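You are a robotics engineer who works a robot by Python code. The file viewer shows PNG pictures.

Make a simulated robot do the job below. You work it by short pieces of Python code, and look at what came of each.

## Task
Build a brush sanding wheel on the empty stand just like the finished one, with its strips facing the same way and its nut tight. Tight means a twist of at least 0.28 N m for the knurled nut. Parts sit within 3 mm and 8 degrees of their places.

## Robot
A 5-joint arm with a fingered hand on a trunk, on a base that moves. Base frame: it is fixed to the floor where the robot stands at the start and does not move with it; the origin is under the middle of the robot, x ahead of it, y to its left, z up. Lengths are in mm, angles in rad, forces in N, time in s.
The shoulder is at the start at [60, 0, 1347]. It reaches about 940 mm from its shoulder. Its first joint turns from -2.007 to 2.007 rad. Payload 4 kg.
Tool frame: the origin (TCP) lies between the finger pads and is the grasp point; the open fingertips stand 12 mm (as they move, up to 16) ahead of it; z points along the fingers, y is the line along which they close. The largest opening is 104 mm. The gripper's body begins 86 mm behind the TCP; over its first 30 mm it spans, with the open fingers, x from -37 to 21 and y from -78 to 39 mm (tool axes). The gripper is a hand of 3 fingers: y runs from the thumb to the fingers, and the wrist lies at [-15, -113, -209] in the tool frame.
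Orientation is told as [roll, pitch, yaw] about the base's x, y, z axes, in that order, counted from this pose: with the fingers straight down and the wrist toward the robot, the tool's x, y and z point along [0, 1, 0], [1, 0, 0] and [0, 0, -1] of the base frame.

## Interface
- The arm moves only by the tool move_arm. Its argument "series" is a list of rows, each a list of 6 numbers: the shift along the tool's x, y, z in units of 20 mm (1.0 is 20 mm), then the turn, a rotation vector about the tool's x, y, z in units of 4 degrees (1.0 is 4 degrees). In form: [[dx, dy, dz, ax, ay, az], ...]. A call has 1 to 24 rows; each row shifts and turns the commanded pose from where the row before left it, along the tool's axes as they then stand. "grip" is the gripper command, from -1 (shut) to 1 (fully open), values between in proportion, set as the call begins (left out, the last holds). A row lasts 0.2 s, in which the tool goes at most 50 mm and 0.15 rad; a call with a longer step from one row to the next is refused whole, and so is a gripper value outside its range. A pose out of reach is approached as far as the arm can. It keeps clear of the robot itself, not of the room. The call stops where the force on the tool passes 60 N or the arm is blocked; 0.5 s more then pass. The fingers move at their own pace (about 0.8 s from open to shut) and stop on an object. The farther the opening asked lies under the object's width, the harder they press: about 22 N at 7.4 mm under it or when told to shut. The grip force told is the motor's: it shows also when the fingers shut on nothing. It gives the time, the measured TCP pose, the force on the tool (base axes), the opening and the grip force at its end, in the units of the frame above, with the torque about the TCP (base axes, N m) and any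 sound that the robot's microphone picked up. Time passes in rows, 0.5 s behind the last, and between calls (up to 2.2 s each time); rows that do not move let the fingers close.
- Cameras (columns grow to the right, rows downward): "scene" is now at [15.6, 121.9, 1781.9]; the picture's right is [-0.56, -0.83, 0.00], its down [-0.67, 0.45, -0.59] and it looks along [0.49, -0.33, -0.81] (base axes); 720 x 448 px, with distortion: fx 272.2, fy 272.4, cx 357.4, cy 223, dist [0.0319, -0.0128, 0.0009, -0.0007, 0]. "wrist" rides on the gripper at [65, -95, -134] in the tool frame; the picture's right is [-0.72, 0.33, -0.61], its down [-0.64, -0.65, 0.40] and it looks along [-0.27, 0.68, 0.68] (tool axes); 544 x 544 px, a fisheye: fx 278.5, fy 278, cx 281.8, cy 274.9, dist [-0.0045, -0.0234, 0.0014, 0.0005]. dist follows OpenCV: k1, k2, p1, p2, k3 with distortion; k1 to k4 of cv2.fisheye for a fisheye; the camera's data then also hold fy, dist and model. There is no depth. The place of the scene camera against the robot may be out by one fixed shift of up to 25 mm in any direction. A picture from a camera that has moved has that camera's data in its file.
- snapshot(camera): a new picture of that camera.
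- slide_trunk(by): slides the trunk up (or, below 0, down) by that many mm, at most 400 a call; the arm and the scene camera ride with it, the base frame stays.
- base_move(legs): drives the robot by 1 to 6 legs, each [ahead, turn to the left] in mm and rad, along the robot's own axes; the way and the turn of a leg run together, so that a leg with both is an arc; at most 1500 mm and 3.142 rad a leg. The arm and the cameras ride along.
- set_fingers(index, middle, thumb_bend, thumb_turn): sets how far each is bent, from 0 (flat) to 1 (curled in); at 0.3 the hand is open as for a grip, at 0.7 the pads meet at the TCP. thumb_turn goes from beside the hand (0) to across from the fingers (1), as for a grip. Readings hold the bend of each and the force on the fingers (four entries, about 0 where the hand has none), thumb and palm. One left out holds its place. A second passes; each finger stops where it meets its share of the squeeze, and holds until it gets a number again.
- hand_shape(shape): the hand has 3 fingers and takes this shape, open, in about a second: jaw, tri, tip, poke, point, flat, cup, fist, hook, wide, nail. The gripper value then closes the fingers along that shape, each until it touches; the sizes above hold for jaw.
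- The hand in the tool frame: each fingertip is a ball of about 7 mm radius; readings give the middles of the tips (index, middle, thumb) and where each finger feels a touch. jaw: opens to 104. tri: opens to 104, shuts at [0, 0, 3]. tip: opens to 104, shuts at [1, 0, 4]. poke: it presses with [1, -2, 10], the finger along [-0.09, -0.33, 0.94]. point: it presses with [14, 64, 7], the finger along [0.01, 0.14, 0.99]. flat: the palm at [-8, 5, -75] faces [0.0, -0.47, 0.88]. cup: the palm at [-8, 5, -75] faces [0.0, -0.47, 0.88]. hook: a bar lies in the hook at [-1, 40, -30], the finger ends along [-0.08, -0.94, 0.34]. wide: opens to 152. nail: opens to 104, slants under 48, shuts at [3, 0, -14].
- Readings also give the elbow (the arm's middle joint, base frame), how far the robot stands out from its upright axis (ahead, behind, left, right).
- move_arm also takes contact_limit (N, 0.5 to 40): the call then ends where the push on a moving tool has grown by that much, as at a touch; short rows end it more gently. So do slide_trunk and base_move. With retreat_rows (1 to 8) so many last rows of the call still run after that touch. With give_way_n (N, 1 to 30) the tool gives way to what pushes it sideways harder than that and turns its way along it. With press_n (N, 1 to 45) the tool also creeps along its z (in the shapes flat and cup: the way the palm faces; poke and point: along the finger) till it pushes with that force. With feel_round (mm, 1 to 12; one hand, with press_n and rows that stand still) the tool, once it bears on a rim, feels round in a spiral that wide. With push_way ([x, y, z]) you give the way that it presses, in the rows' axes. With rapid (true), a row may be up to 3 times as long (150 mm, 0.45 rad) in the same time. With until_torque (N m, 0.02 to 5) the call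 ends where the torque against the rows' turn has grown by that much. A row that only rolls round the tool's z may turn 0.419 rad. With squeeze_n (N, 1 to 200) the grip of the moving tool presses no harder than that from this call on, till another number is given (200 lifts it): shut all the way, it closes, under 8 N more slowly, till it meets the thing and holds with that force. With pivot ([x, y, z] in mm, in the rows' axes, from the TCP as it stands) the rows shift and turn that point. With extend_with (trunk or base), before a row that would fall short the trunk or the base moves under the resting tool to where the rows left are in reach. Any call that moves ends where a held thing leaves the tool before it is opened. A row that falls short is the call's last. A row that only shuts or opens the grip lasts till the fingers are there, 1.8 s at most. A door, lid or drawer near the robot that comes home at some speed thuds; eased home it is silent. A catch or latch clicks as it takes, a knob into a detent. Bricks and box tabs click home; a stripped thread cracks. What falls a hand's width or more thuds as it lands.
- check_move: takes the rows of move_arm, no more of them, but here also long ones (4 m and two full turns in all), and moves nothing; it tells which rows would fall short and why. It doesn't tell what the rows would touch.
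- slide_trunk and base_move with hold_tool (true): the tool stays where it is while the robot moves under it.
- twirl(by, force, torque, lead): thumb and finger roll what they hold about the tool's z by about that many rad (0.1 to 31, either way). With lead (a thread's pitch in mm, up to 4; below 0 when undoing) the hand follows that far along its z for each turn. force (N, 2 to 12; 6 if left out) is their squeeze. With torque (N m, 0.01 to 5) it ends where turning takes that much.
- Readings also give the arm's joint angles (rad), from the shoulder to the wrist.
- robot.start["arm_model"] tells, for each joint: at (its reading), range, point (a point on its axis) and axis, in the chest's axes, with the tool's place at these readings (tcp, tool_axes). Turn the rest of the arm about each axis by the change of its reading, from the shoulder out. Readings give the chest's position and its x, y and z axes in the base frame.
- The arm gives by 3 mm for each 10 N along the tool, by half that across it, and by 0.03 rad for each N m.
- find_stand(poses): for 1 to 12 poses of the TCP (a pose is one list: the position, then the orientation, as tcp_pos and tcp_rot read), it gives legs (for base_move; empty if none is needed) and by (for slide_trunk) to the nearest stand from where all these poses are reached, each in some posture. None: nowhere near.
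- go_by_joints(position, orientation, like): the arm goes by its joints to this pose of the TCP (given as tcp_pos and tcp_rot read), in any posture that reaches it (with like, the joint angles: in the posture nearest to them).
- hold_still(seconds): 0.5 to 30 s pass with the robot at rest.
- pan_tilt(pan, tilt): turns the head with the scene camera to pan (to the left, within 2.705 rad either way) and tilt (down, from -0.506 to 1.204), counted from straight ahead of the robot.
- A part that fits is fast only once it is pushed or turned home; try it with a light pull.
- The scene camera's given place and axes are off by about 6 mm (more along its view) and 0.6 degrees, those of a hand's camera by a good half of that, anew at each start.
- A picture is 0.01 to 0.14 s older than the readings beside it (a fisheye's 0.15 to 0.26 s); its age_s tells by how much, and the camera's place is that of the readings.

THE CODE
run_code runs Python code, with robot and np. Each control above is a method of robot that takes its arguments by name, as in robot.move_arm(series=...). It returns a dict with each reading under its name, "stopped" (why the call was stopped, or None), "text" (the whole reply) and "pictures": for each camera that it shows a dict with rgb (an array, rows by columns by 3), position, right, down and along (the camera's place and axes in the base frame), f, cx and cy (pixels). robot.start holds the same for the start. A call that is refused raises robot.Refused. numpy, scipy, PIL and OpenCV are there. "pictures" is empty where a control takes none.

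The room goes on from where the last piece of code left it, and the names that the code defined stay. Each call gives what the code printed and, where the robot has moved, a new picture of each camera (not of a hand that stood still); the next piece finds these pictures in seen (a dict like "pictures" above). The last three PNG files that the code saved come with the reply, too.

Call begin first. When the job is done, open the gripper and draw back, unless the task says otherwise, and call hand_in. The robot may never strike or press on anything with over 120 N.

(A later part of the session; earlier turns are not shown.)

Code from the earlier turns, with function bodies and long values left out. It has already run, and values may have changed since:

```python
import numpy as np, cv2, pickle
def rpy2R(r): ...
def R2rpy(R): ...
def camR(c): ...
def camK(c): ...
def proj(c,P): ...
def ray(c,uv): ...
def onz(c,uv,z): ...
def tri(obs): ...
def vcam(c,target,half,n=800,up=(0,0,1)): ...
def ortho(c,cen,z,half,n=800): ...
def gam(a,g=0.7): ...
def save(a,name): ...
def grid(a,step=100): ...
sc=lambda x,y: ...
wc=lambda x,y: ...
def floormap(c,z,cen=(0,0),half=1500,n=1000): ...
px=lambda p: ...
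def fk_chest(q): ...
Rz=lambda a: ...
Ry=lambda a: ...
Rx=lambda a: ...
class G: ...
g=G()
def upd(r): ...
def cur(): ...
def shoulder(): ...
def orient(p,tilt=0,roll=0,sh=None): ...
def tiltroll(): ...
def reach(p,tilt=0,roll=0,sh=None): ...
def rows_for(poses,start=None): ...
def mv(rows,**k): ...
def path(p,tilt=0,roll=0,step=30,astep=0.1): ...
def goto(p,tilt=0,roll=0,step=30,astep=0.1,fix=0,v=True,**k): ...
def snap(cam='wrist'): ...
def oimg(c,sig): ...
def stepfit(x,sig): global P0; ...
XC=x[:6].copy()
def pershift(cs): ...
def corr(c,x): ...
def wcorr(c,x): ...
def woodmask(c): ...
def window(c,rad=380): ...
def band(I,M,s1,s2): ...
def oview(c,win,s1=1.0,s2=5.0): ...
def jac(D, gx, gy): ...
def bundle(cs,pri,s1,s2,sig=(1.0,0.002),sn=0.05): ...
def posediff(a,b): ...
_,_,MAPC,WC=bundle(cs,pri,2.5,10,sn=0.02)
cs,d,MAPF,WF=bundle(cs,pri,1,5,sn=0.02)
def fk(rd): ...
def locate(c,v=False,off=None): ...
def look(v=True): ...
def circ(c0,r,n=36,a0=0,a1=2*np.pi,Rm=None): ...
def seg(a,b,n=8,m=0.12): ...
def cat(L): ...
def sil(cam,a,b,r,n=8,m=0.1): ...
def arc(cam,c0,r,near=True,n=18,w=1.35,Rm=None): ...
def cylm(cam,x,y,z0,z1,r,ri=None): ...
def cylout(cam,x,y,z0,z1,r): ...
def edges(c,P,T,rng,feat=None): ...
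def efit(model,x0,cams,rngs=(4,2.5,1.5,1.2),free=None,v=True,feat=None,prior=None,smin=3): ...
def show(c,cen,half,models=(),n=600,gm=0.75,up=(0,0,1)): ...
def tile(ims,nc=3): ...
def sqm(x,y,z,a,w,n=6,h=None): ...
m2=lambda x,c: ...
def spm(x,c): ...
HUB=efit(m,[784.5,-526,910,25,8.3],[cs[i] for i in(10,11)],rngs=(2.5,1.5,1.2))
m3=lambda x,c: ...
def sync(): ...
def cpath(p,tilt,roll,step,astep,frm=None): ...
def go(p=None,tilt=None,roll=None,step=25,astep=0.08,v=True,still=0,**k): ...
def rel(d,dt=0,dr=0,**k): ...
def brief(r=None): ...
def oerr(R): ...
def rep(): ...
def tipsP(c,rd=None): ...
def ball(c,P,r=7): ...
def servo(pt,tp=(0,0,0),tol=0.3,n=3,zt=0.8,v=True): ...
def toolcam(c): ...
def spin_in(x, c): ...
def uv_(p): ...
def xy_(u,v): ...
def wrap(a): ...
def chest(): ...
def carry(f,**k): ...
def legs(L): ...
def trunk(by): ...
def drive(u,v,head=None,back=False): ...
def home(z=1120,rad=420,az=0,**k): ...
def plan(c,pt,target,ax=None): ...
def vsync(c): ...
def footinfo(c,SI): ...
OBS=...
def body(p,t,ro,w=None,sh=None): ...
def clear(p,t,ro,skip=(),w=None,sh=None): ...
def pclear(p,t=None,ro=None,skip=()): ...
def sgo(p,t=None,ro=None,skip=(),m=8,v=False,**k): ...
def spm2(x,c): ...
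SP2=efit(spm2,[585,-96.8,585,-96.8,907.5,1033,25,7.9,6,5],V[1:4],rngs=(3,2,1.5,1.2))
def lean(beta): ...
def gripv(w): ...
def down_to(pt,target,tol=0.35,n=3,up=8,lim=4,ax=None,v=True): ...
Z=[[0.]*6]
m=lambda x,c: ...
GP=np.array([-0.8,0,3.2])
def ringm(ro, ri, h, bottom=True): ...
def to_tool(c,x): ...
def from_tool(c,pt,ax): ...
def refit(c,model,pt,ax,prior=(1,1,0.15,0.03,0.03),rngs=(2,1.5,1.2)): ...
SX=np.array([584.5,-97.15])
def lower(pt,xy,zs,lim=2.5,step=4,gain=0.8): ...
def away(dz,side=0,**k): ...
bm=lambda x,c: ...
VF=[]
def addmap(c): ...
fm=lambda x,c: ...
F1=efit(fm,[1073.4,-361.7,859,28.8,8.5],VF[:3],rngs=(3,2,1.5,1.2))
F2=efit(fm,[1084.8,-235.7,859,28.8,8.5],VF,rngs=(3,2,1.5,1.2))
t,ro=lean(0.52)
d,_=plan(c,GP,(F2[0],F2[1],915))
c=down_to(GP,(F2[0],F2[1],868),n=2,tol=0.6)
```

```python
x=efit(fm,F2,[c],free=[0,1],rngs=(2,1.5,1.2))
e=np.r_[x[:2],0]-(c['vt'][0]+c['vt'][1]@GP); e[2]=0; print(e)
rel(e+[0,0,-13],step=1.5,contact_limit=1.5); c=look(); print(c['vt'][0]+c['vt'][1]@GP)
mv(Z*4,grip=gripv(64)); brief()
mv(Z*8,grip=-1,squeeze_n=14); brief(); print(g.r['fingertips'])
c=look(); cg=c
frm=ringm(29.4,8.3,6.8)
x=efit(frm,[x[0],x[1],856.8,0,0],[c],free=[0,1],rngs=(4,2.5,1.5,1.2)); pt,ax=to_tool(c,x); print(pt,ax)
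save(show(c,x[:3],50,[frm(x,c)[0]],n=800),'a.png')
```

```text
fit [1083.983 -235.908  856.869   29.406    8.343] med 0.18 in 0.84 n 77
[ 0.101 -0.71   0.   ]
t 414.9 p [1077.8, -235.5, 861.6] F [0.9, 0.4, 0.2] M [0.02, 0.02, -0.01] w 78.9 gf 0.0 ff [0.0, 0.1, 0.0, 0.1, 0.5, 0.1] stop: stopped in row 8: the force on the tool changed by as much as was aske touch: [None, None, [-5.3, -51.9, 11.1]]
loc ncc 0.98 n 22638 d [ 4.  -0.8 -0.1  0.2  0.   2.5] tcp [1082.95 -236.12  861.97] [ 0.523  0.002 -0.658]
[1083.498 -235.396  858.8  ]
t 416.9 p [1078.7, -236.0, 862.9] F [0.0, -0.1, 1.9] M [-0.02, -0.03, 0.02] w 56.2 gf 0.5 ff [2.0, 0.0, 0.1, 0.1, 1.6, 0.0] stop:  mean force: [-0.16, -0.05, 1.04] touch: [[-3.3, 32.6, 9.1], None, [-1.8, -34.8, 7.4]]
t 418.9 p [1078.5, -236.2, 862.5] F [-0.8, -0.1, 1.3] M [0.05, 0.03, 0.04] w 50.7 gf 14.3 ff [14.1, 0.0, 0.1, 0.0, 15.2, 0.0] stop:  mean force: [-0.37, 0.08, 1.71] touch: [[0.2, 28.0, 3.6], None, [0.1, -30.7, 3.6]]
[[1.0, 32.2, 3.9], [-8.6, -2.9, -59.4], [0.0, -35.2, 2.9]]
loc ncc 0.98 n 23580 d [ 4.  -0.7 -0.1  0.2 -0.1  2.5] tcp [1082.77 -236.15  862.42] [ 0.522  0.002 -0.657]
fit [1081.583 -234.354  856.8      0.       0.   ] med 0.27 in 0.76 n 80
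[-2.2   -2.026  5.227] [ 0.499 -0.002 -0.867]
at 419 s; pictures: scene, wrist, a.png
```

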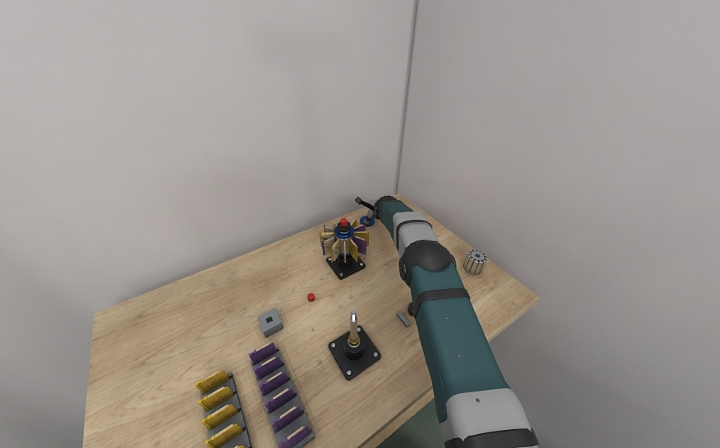

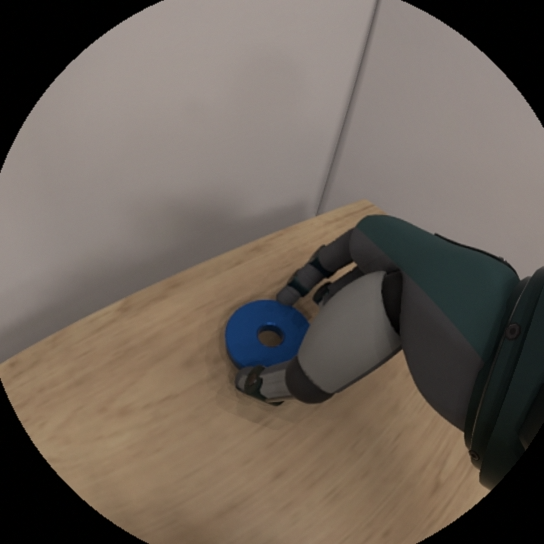

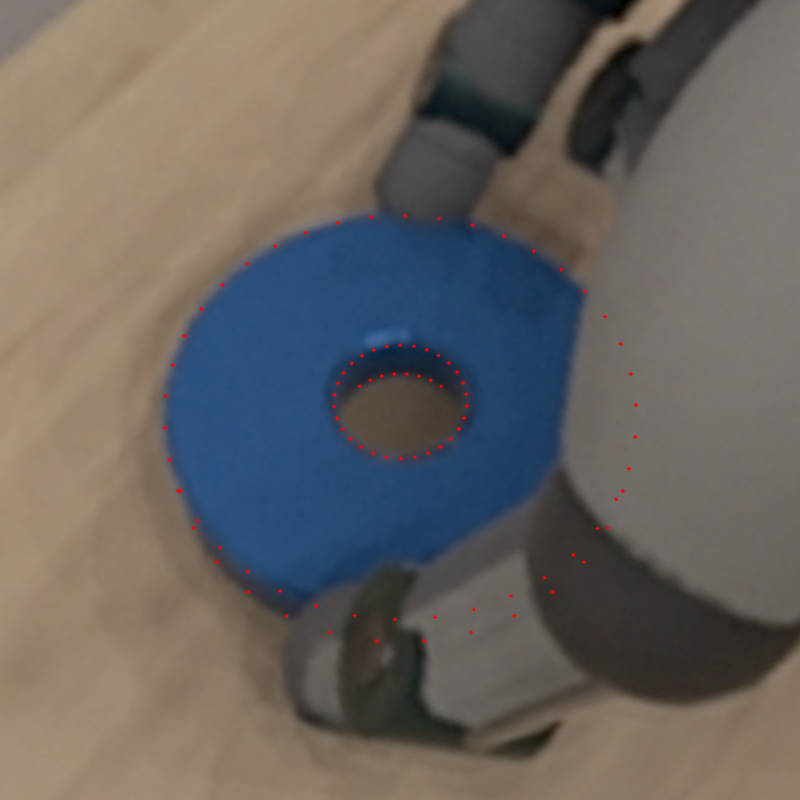

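```python
rel((0,0,8),step=2,still=2); rel((0,0,22),step=6,v=False); c=look()
x,pt2,ax2=refit(c,frm,pt,ax); print(pt2,ax2)
a=show(c,x[:3],50,[frm(x,c)[0]],n=700)
vsync(c)
sgo((1040,-300,960),step=15); sgo((900,-360,960),step=20); PARK=np.array([725,-390.]); sgo((PARK[0],PARK[1],920),step=20); c=look(); brief()
x,pt2,ax2=refit(c,frm,pt2,ax2); print(pt2,ax2)
save(tile([a,show(c,x[:3],50,[frm(x,c)[0]],n=700)],2),'a.png')
```

```text
t 420.7 p [1079.5, -236.8, 869.2] F [0.4, -0.3, -1.1] M [0.03, 0.0, -0.02] w 50.7 gf 14.0 ff [14.0, 0.0, 0.1, 0.0, 14.0, 0.1] stop:  mean force: [0.03, 0.01, -0.94] touch: [[1.4, 27.9, 4.9], None, [0.5, -30.0, 3.5]]
loc ncc 0.98 n 26242 d [ 3.3  0.3 -0.9  0.7  0.4  2. ] tcp [1083.27 -237.17  891.18] [ 0.522  0.001 -0.658]
fit [1082.092 -235.473  885.58     0.005   -0.   ] med 0.18 in 0.81 n 86
[-2.257 -1.962  5.165] [ 0.495  0.002 -0.869]
loc ncc 0.98 n 35900 d [-0.4 -2.7 -0.9  1.3 -1.9  0.6] tcp [ 720.51 -391.39  918.39] [ 0.523 -0.003 -1.013]
t 429.2 p [719.4, -389.1, 918.0] F [-0.3, -0.1, -0.4] M [-0.02, -0.03, 0.02] w 50.1 gf 13.7 ff [13.6, 0.0, 0.0, 0.0, 13.6, 0.1] stop:  mean force: [-0.03, 0.02, -0.63] touch: [[-0.3, 27.8, 4.3], None, [-1.5, -29.6, 3.2]]
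fit [ 718.832 -389.94   912.763   -0.008    0.004] med 0.17 in 0.75 n 84
[-3.37  -2.131  4.543] [ 0.506 -0.002 -0.863]
at 429 s; pictures: scene, wrist, a.png
```

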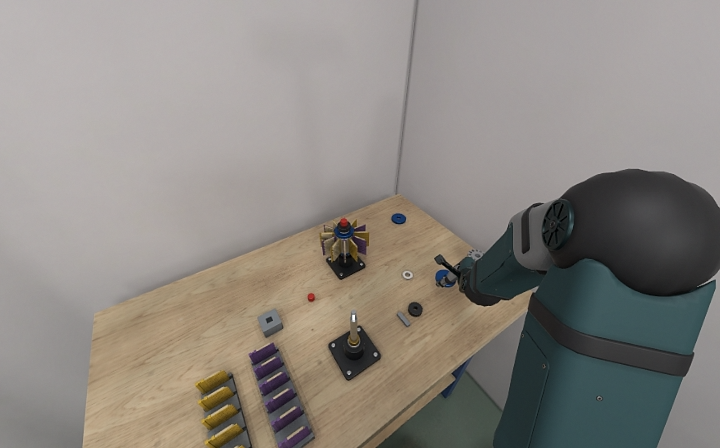

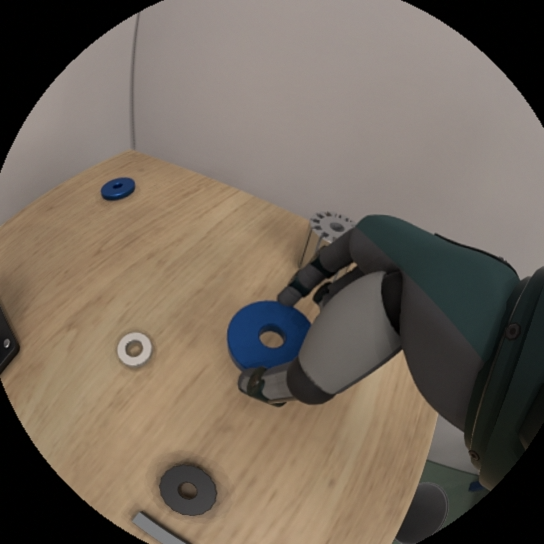

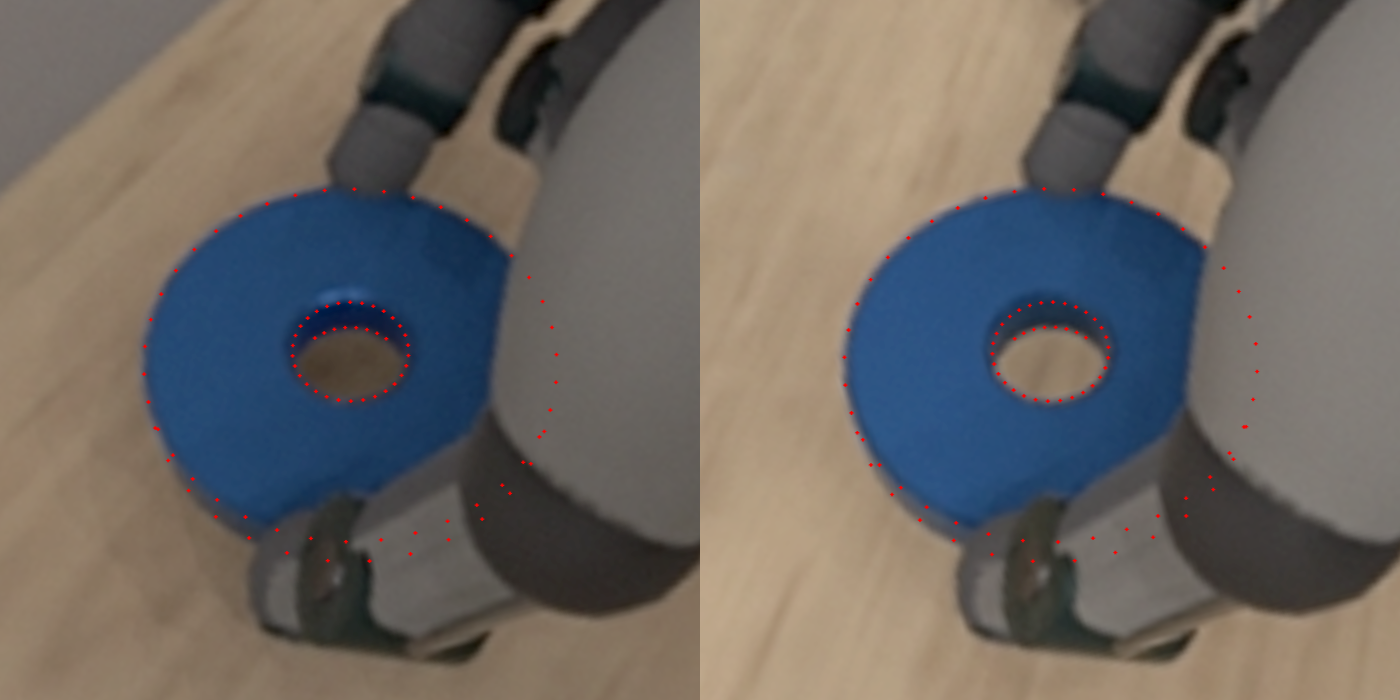

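```python
vsync(c)
rel((2,0,-45),step=10,v=False,contact_limit=4); rel((0,0,-14),step=1.5,contact_limit=1.5)
mv(Z*5,grip=gripv(78)); rel((0,0,50),step=10,v=False); c=look()
FP=efit(fm,[x[0]+2,x[1],856.8,29.4,8.3],[c],free=[0,1],rngs=(5,3,2,1.5,1.2))
a=show(c,FP[:3],50,[fm(FP,c)[0]],n=700)
sgo((900,-360,960),step=25); c=look(False); vsync(c)
d,_=plan(c,GP,(F1[0],F1[1],915)); sgo(g.cmd[0]+d[:3],step=20); vsync(look(False))
c=down_to(GP,(F1[0],F1[1],868),n=1,tol=0.6)
x=efit(fm,F1,[c],free=[0,1],rngs=(3,2,1.5,1.2))
save(tile([a,show(c,F1[:3],60,[fm(x,c)[0]]+[ball(c,P) for P in tipsP(c)],n=700)],2),'a.png')
```

```text
t 434.1 p [721.1, -388.3, 862.7] F [-0.1, -1.1, 0.1] M [0.02, 0.0, 0.03] w 50.1 gf 13.4 ff [14.0, 0.1, 0.0, 0.0, 14.6, 0.1] stop: stopped in row 10: the force on the tool changed by as much as was ask touch: [[0.0, 27.5, 4.6], None, [-0.1, -30.4, 3.6]]
loc ncc 0.98 n 36110 d [-0.6 -2.5 -1.   0.5 -1.1 -0.3] tcp [ 723.17 -392.51  911.28] [ 0.523 -0.003 -1.013]
fit [ 721.255 -389.488  856.8     29.4      8.3  ] med 0.19 in 0.79 n 80
  err [-0.27 -0.17  0.32] ncc 0.97
fit [1072.843 -361.719  856.102   29.322    8.166] med 0.29 in 0.69 n 74
at 447 s; pictures: scene, wrist, a.png
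```

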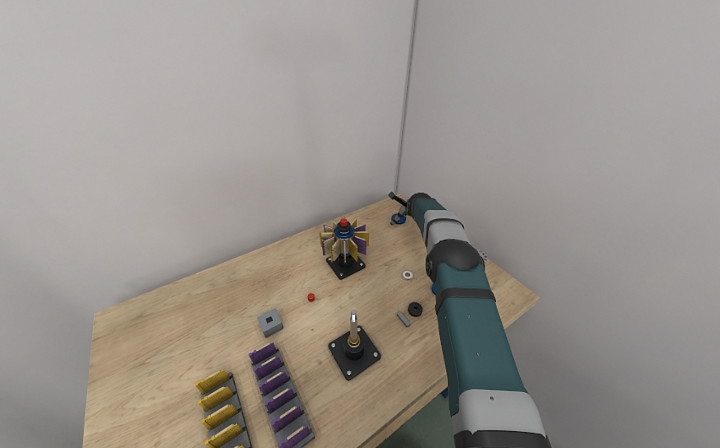

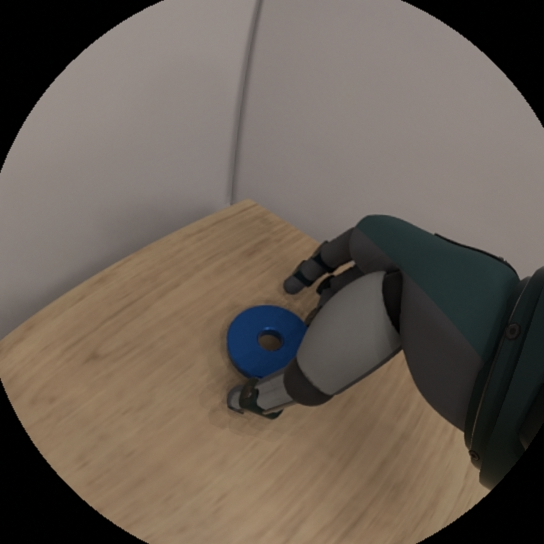

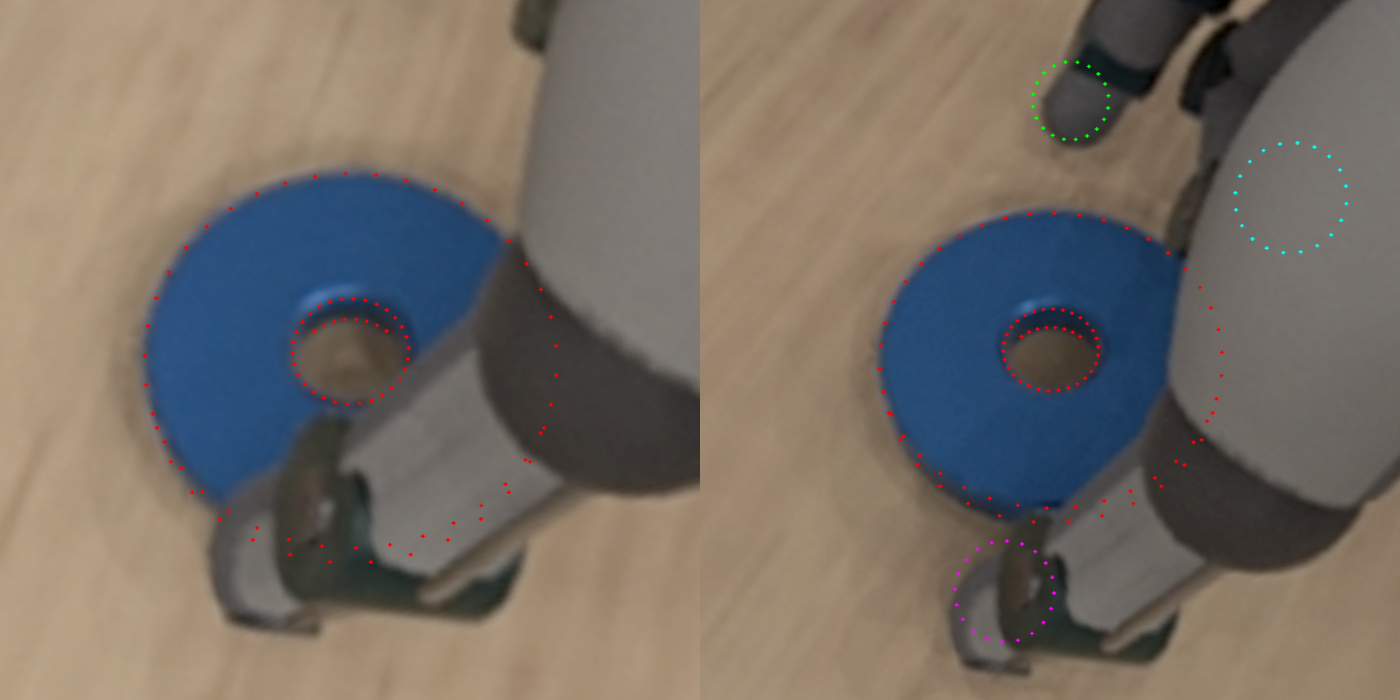

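```python
e=np.r_[x[:2],0]-(c['vt'][0]+c['vt'][1]@(GP+[0,-1.5,0])); e[2]=0; print(e)
rel(e+[0,0,-13],step=1.5,contact_limit=1.5)
mv(Z*4,grip=gripv(64)); mv(Z*8,grip=-1,squeeze_n=14); brief()
c=look()
x=efit(frm,[x[0],x[1],856.8,0,0],[c],free=[0,1],rngs=(4,2.5,1.5,1.2)); pt,ax=to_tool(c,x); print(pt,ax)
rel((0,0,8),step=2,still=2,v=False); rel((0,0,22),step=6,v=False); c=look()
x,pt,ax=refit(c,frm,pt,ax); print(pt,ax)
assert g.r['gripper_force']>8
vsync(c); sgo((900,-360,960),step=20); sgo((820,-340,920),step=20); trunk(370); sync(); sgo((820,-340,1090),step=20)
legs([[-40,0]]); sync()
c=look(); vsync(c)
d,_=plan(c,pt,np.r_[SX,1070]); print(pclear(g.cmd[0]+d[:3]))
save(show(c,from_tool(c,pt,ax)[:3],50,[frm(from_tool(c,pt,ax),c)[0]],n=700),'a.png')
```

```text
[ 0.972 -1.495  0.   ]
t 448.9 p [1067.2, -361.6, 861.4] F [1.4, 0.1, 0.6] M [0.03, 0.01, 0.03] w 79.9 gf 0.2 ff [0.0, 0.0, 0.1, 0.1, 0.7, 0.0] stop: stopped in row 8: the force on the tool changed by as much as was aske touch: [None, None, [-5.0, -51.1, 10.9]]
t 453.6 p [1066.8, -361.5, 861.6] F [0.2, 1.3, 1.9] M [0.05, 0.05, 0.0] w 50.3 gf 13.3 ff [13.7, 0.1, 0.0, 0.0, 15.4, 0.0] stop:  mean force: [-0.44, 0.35, 1.25] touch: [[-0.1, 27.9, 3.8], None, [0.1, -32.0, 4.9]]
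loc ncc 0.98 n 24591 d [ 4.1 -2.  -0.5 -0.6 -1.   0.9] tcp [1072.04 -363.32  862.3 ] [ 0.522 -0.001 -0.806]
fit [1071.072 -360.329  856.8      0.       0.   ] med 0.17 in 0.81 n 81
[-1.554 -2.834  5.447] [ 0.499  0.001 -0.867]
loc ncc 0.98 n 28004 d [ 4.3 -3.   1.1  0.6 -0.1  1.2] tcp [1072.66 -363.92  891.99] [ 0.522 -0.003 -0.806]
fit [1071.476 -361.217  886.467   -0.001   -0.013] med 0.19 in 0.80 n 80
[-1.864 -2.784  5.29 ] [ 0.491 -0.006 -0.871]
trunk [184.7, -195.6, 1467.2] None
base [  65.4 -226.2] head -0.626 sh [ 113.9 -264.7] stop None
loc ncc 0.98 n 23975 d [ 0.1 -2.1 -0.3  0.7 -1.6  0.2] tcp [ 781.63 -331.95 1091.24] [ 0.521 -0.005 -0.862]
((np.float64(30.076839789360818), 'thumb', 'spindle'), np.float64(317.5641953409158), np.float64(466.946311342163))
at 471 s; pictures: scene, wrist, a.png
```

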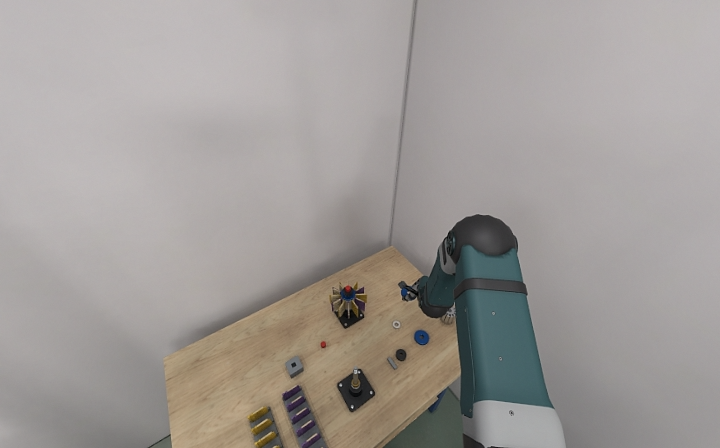

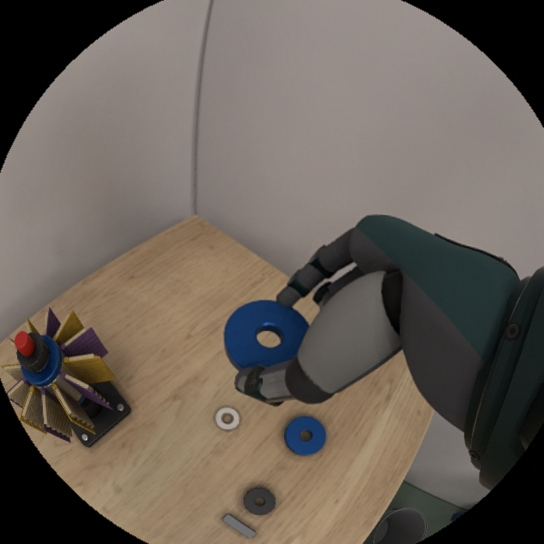

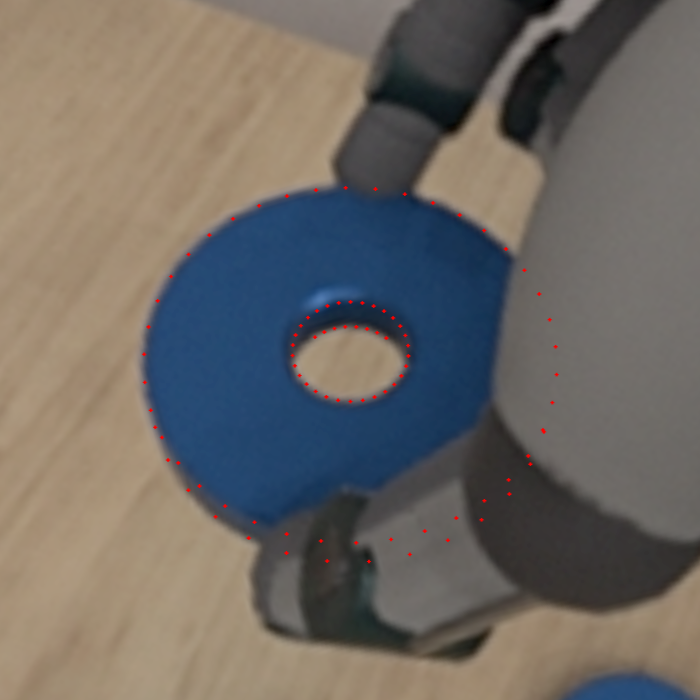

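```python
sgo(g.cmd[0]+d[:3],step=20); c=look(); vsync(c)
x,pt,ax=refit(c,frm,pt,ax); print(pt,ax)
c=down_to(pt,np.r_[SX,1046],ax=ax,tol=0.6,n=2)
x,pt,ax=refit(c,frm,pt,ax); print(pt,ax)
a=show(c,x[:3],40,[frm(x,c)[0],spm2(SP2,c)[0]],n=700)
c=lower(pt,SX,[1030,1021])
x=from_tool(c,pt,ax)
S3=efit(spm2,SP2,[c],free=[2,3],rngs=(2,1.5))
save(tile([a,show(c,x[:3],40,[frm(x,c)[0],spm2(SP2,c)[0]],n=700)],2),'a.png')
```

```text
loc ncc 0.99 n 20861 d [-0.6  0.1 -0.2  1.3 -0.1  2. ] tcp [ 585.5   -97.4  1074.34] [ 0.521 -0.003 -0.406]
fit [ 583.774  -94.891 1068.882    0.01    -0.007] med 0.15 in 0.82 n 82
[-1.303 -2.598  5.538] [ 0.487  0.    -0.873]
  err [0.01 0.11 0.37] ncc 0.99
fit [ 584.223  -97.586 1045.615   -0.009   -0.015] med 0.20 in 0.74 n 82
[-1.667 -2.714  5.35 ] [ 0.492 -0.013 -0.87 ]
  at [ 584.89  -97.37 1029.61] F [0.3, -0.1, -0.7] w 50.2 [14.0, 0.0, 0.0, 0.0, 13.9, 0.0]
  at [ 584.18  -96.96 1020.52] F [-0.6, -0.1, -0.5] w 50.2 [13.9, 0.0, 0.0, 0.0, 13.9, 0.0]
fit [ 584.597  -97.125  583.923  -96.84   909.241 1033.386   23.91     7.992    5.877    4.925] med 0.47 in 0.52 n 65
at 482 s; pictures: scene, wrist, a.png
```

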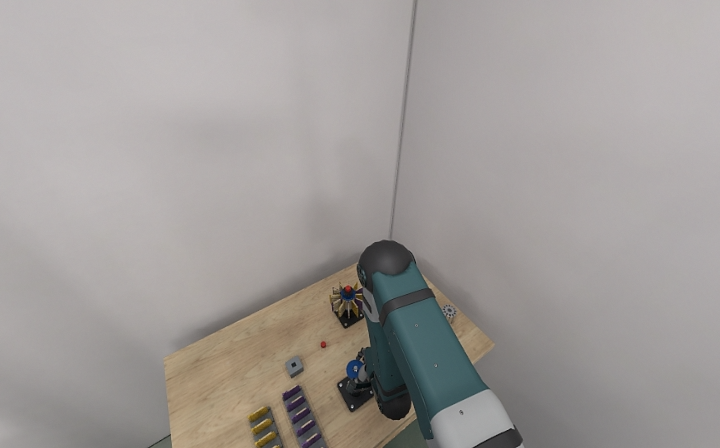

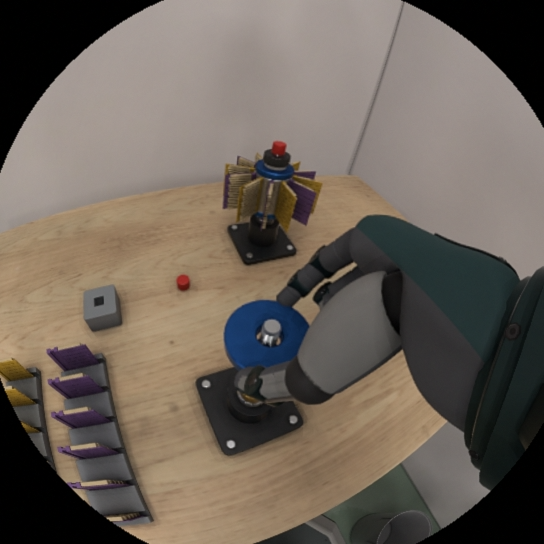

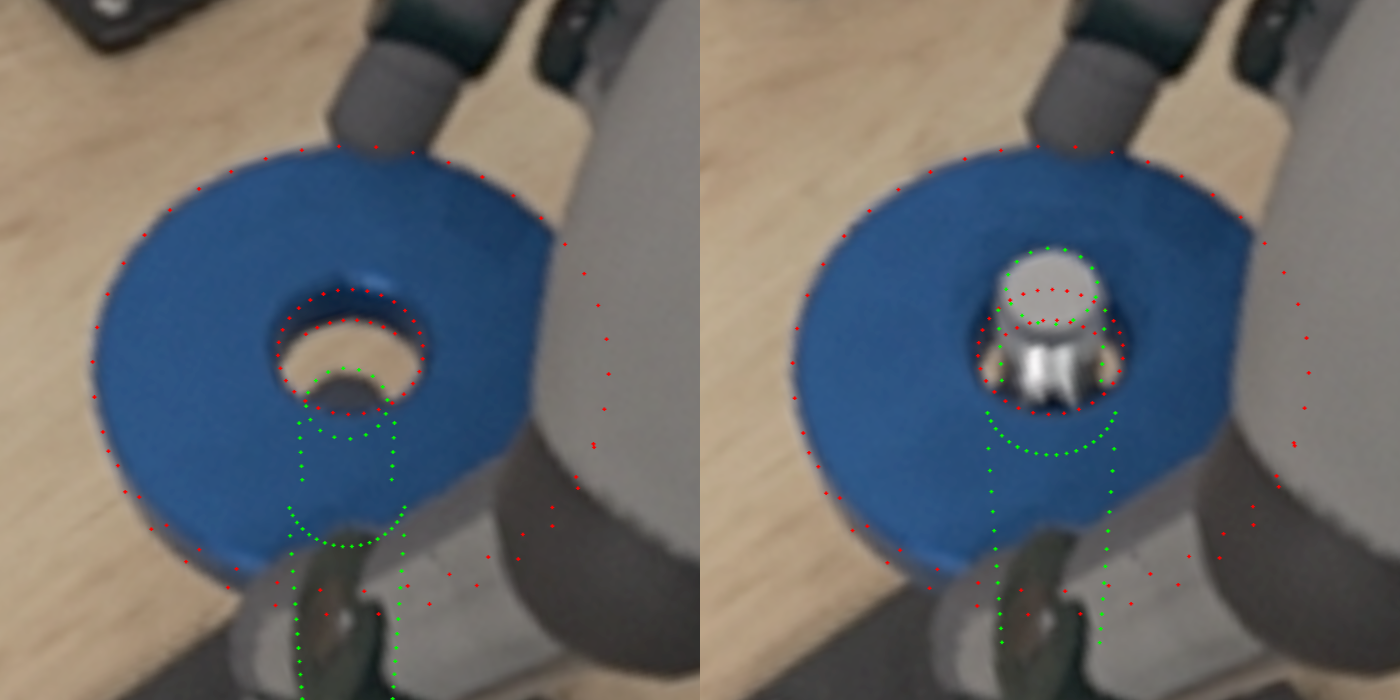

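```python
SX=np.array([584.3,-97.05])
c=lower(pt,SX,[1008],step=2,lim=2)
if not g.r['stopped']: c=lower(pt,SX,[990,968,950,935])
if not g.r['stopped']: c=lower(pt,SX,[924],step=1.5,lim=2)
x=from_tool(c,pt,ax)
save(show(c,x[:3],60,[frm(x,c)[0]],n=700),'a.png')
```

```text
at [ 583.9   -97.81 1008.37] F [0.7, 0.4, -0.4] w 50.2 [13.9, 0.0, 0.0, 0.0, 13.7, 0.1]
  at [583.93 -96.74 989.83] F [0.4, 0.0, -0.9] w 50.1 [13.4, 0.0, 0.0, 0.0, 12.9, 0.0]
  at [585.42 -97.32 967.88] F [0.0, -0.1, -1.1] w 50.2 [13.5, 0.0, 0.0, 0.0, 12.9, 0.0]
  at [583.78 -97.1  949.37] F [2.1, 0.6, 0.3] w 50.1 [14.3, 0.0, 0.0, 0.0, 12.6, 0.0]
  at [585.02 -96.84 934.91] F [1.0, 0.1, -0.8] w 50.0 [14.5, 0.0, 0.0, 0.0, 13.1, 0.0]
t 494.8 p [586.6, -98.9, 933.3] F [1.0, -0.5, 0.8] M [-0.03, -0.04, -0.02] w 50.1 gf 13.7 ff [14.4, 0.1, 0.0, 0.1, 13.0, 0.0] stop: stopped in row 7: the force on the tool changed by as much as was aske touch: [[0.9, 27.7, 3.9], None, [1.0, -29.8, 2.9]]
  at [584.94 -96.87 928.32] F [2.4, -0.9, 0.9] w 50.1 [15.5, 0.0, 0.0, 0.1, 12.7, 0.0]
at 495 s; pictures: scene, wrist, a.png
```

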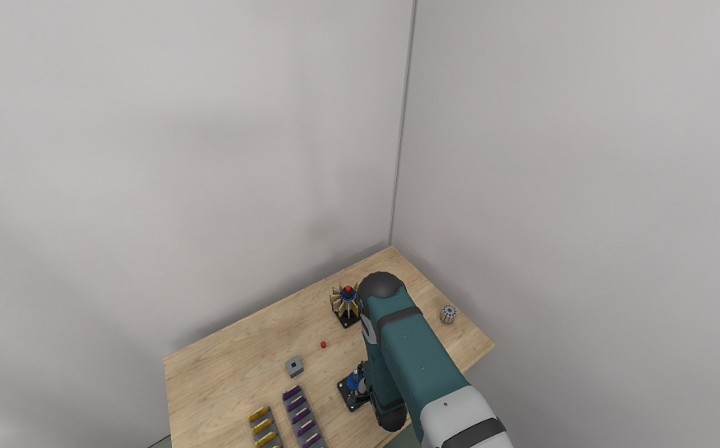

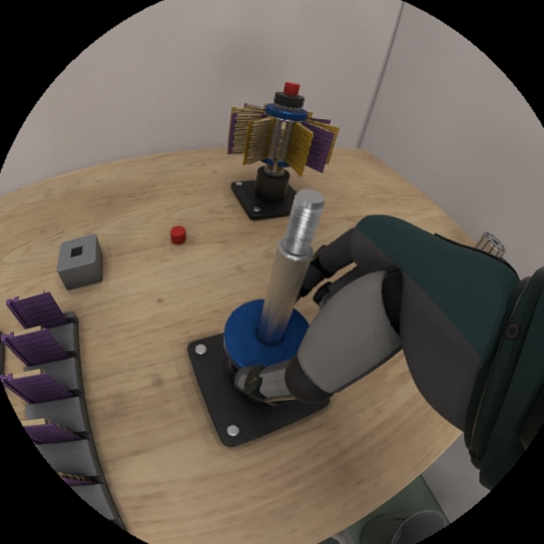

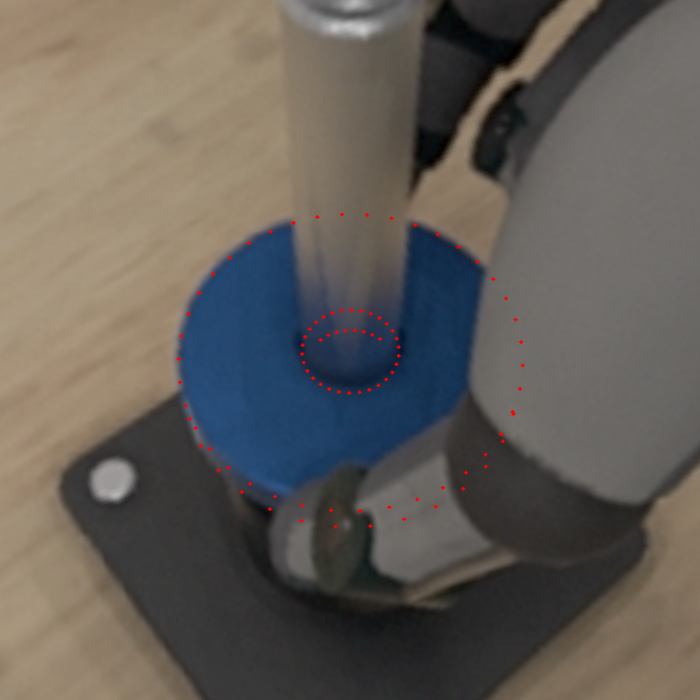

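```python
mv(Z*5,grip=gripv(85)); away(8,0,v=False,contact_limit=4); away(10,60,v=False,contact_limit=4); c=look()
x=efit(frm,[584.3,-97,928.3,0,0],[c],free=[0,1,2,3,4],rngs=(2.5,1.5,1.2),prior=[0.3,0.3,2,0.1,0.1])
a=show(c,x[:3],60,[frm(x,c)[0]],n=700)
OBS['spindle'].append((585,-97,31,932))
rel((20,-30,110),v=False); vsync(look(False))
upd(robot.hand_shape(shape='jaw')); mv(Z*3,grip=gripv(84))
VH=[]
for p,t in [((740,-500,1020),0),((790,-560,960),0.0),((775,-520,960),0)]:
    sgo(p,t,0); VH.append(look())
save(tile([a]+[grid(gam(ortho(c,HUB[:2],910,35,700))) for c in VH],2),'a.png')
```

```text
loc ncc 0.98 n 25720 d [-0.2 -0.8 -1.2  1.8  1.5 -0.7] tcp [ 561.87 -154.51  951.76] [ 0.51   0.001 -0.544]
fit [584.654 -96.465 929.984  -0.001   0.024] med 0.26 in 0.72 n 90
loc ncc 0.99 n 33313 d [ 1.3 -1.6  0.2 -0.6 -1.  -1.7] tcp [ 741.98 -501.61 1018.56] [ 0.003  0.    -0.54 ]
loc ncc 0.99 n 33474 d [ 1.6 -3.5 -0.7 -1.3 -1.  -1.2] tcp [ 792.5  -562.61  959.17] [ 0.003  0.003 -0.578]
loc ncc 0.99 n 37266 d [ 2.  -1.5  0.7 -0.6 -1.8  0.4] tcp [ 777.42 -521.64  959.16] [ 0.003  0.001 -0.538]
at 513 s; pictures: scene, wrist, a.png
```

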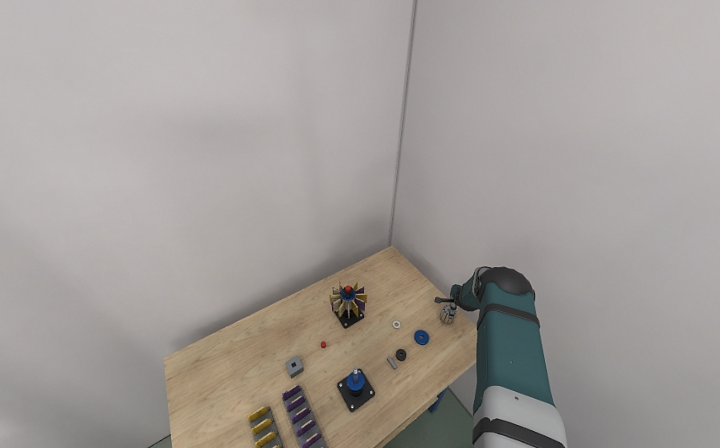

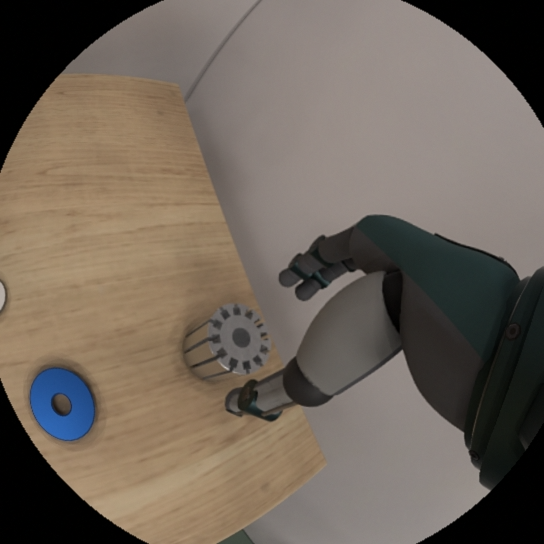

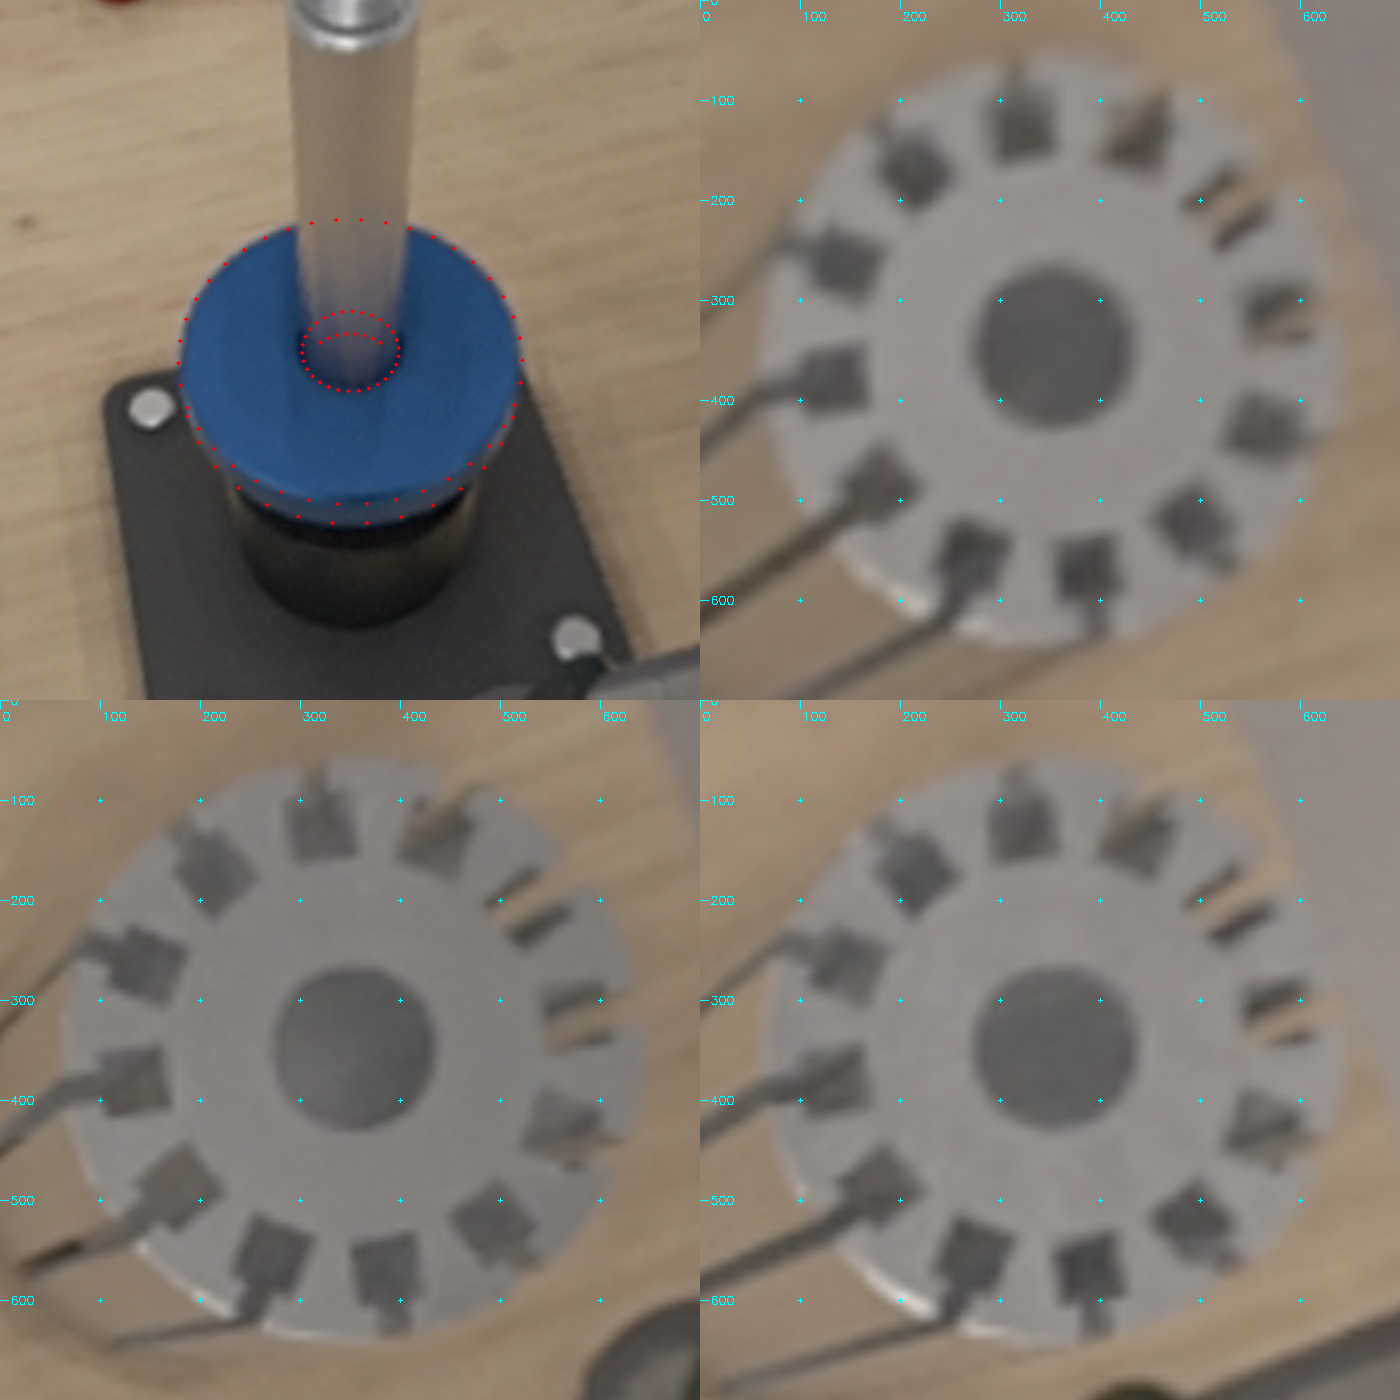

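```python
lib13=r'''
def hubpts(cen,ang,Q,r0,r1,w,wn,rb,ks=range(12),bore=True):
    L=[]
    for k in ks:
        M=Q@Rz(ang+k*np.pi/6); T=lambda a,b:np.array(cen)+M@np.array([a,b,0.])
        L+=[seg(T(r0,-w/2),T(r0,w/2),3,0.15),seg(T(r0,w/2),T(r1,w/2),3,0.15),seg(T(r0,-w/2),T(r1,-w/2),3,0.15)]
        if wn: L+=[seg(T(r1,wn/2),T(29,wn/2),1),seg(T(r1,-wn/2),T(29,-wn/2),1),seg(T(r1,wn/2),T(r1,w/2),1),seg(T(r1,-wn/2),T(r1,-w/2),1)]
    if bore: L.append(circ(cen,rb,30,Rm=Q))
    return cat(L)
def hubm(x,c): return hubpts(x[:3],x[3],np.eye(3),*x[4:9])
'''
exec(lib13); open('lib13.py','w').write(lib13)
HB=efit(hubm,[784.8,-526.2,910,0.125,19,25.5,6.5,2.8,8.2],VH,rngs=(1.5,1.2,1))
a=show(VH[1],HB[:3],33,[hubm(HB,0)[0]],n=900)
GJ=np.array([-3.3,-1.0,3.5]); vsync(g.c)
c=down_to(GJ,(HB[0],HB[1],925),n=1); c=down_to(GJ,(HB[0],HB[1],896),n=2,tol=0.5)
save(tile([a,show(c,HB[:3],60,[hubm(HB,0)[0]],n=900)],2),'a.png')
```

```text
fit [ 784.592 -526.243  910.475    0.149   18.976   25.499    6.531    2.882    8.128] med 0.13 in 0.98 n 558
  err [-0.1   0.51  0.65] ncc 0.99
  err [-1.38  0.66 -0.01] ncc 0.99
  err [0.68 0.23 0.39] ncc 0.99
at 521 s; pictures: scene, wrist, a.png
```

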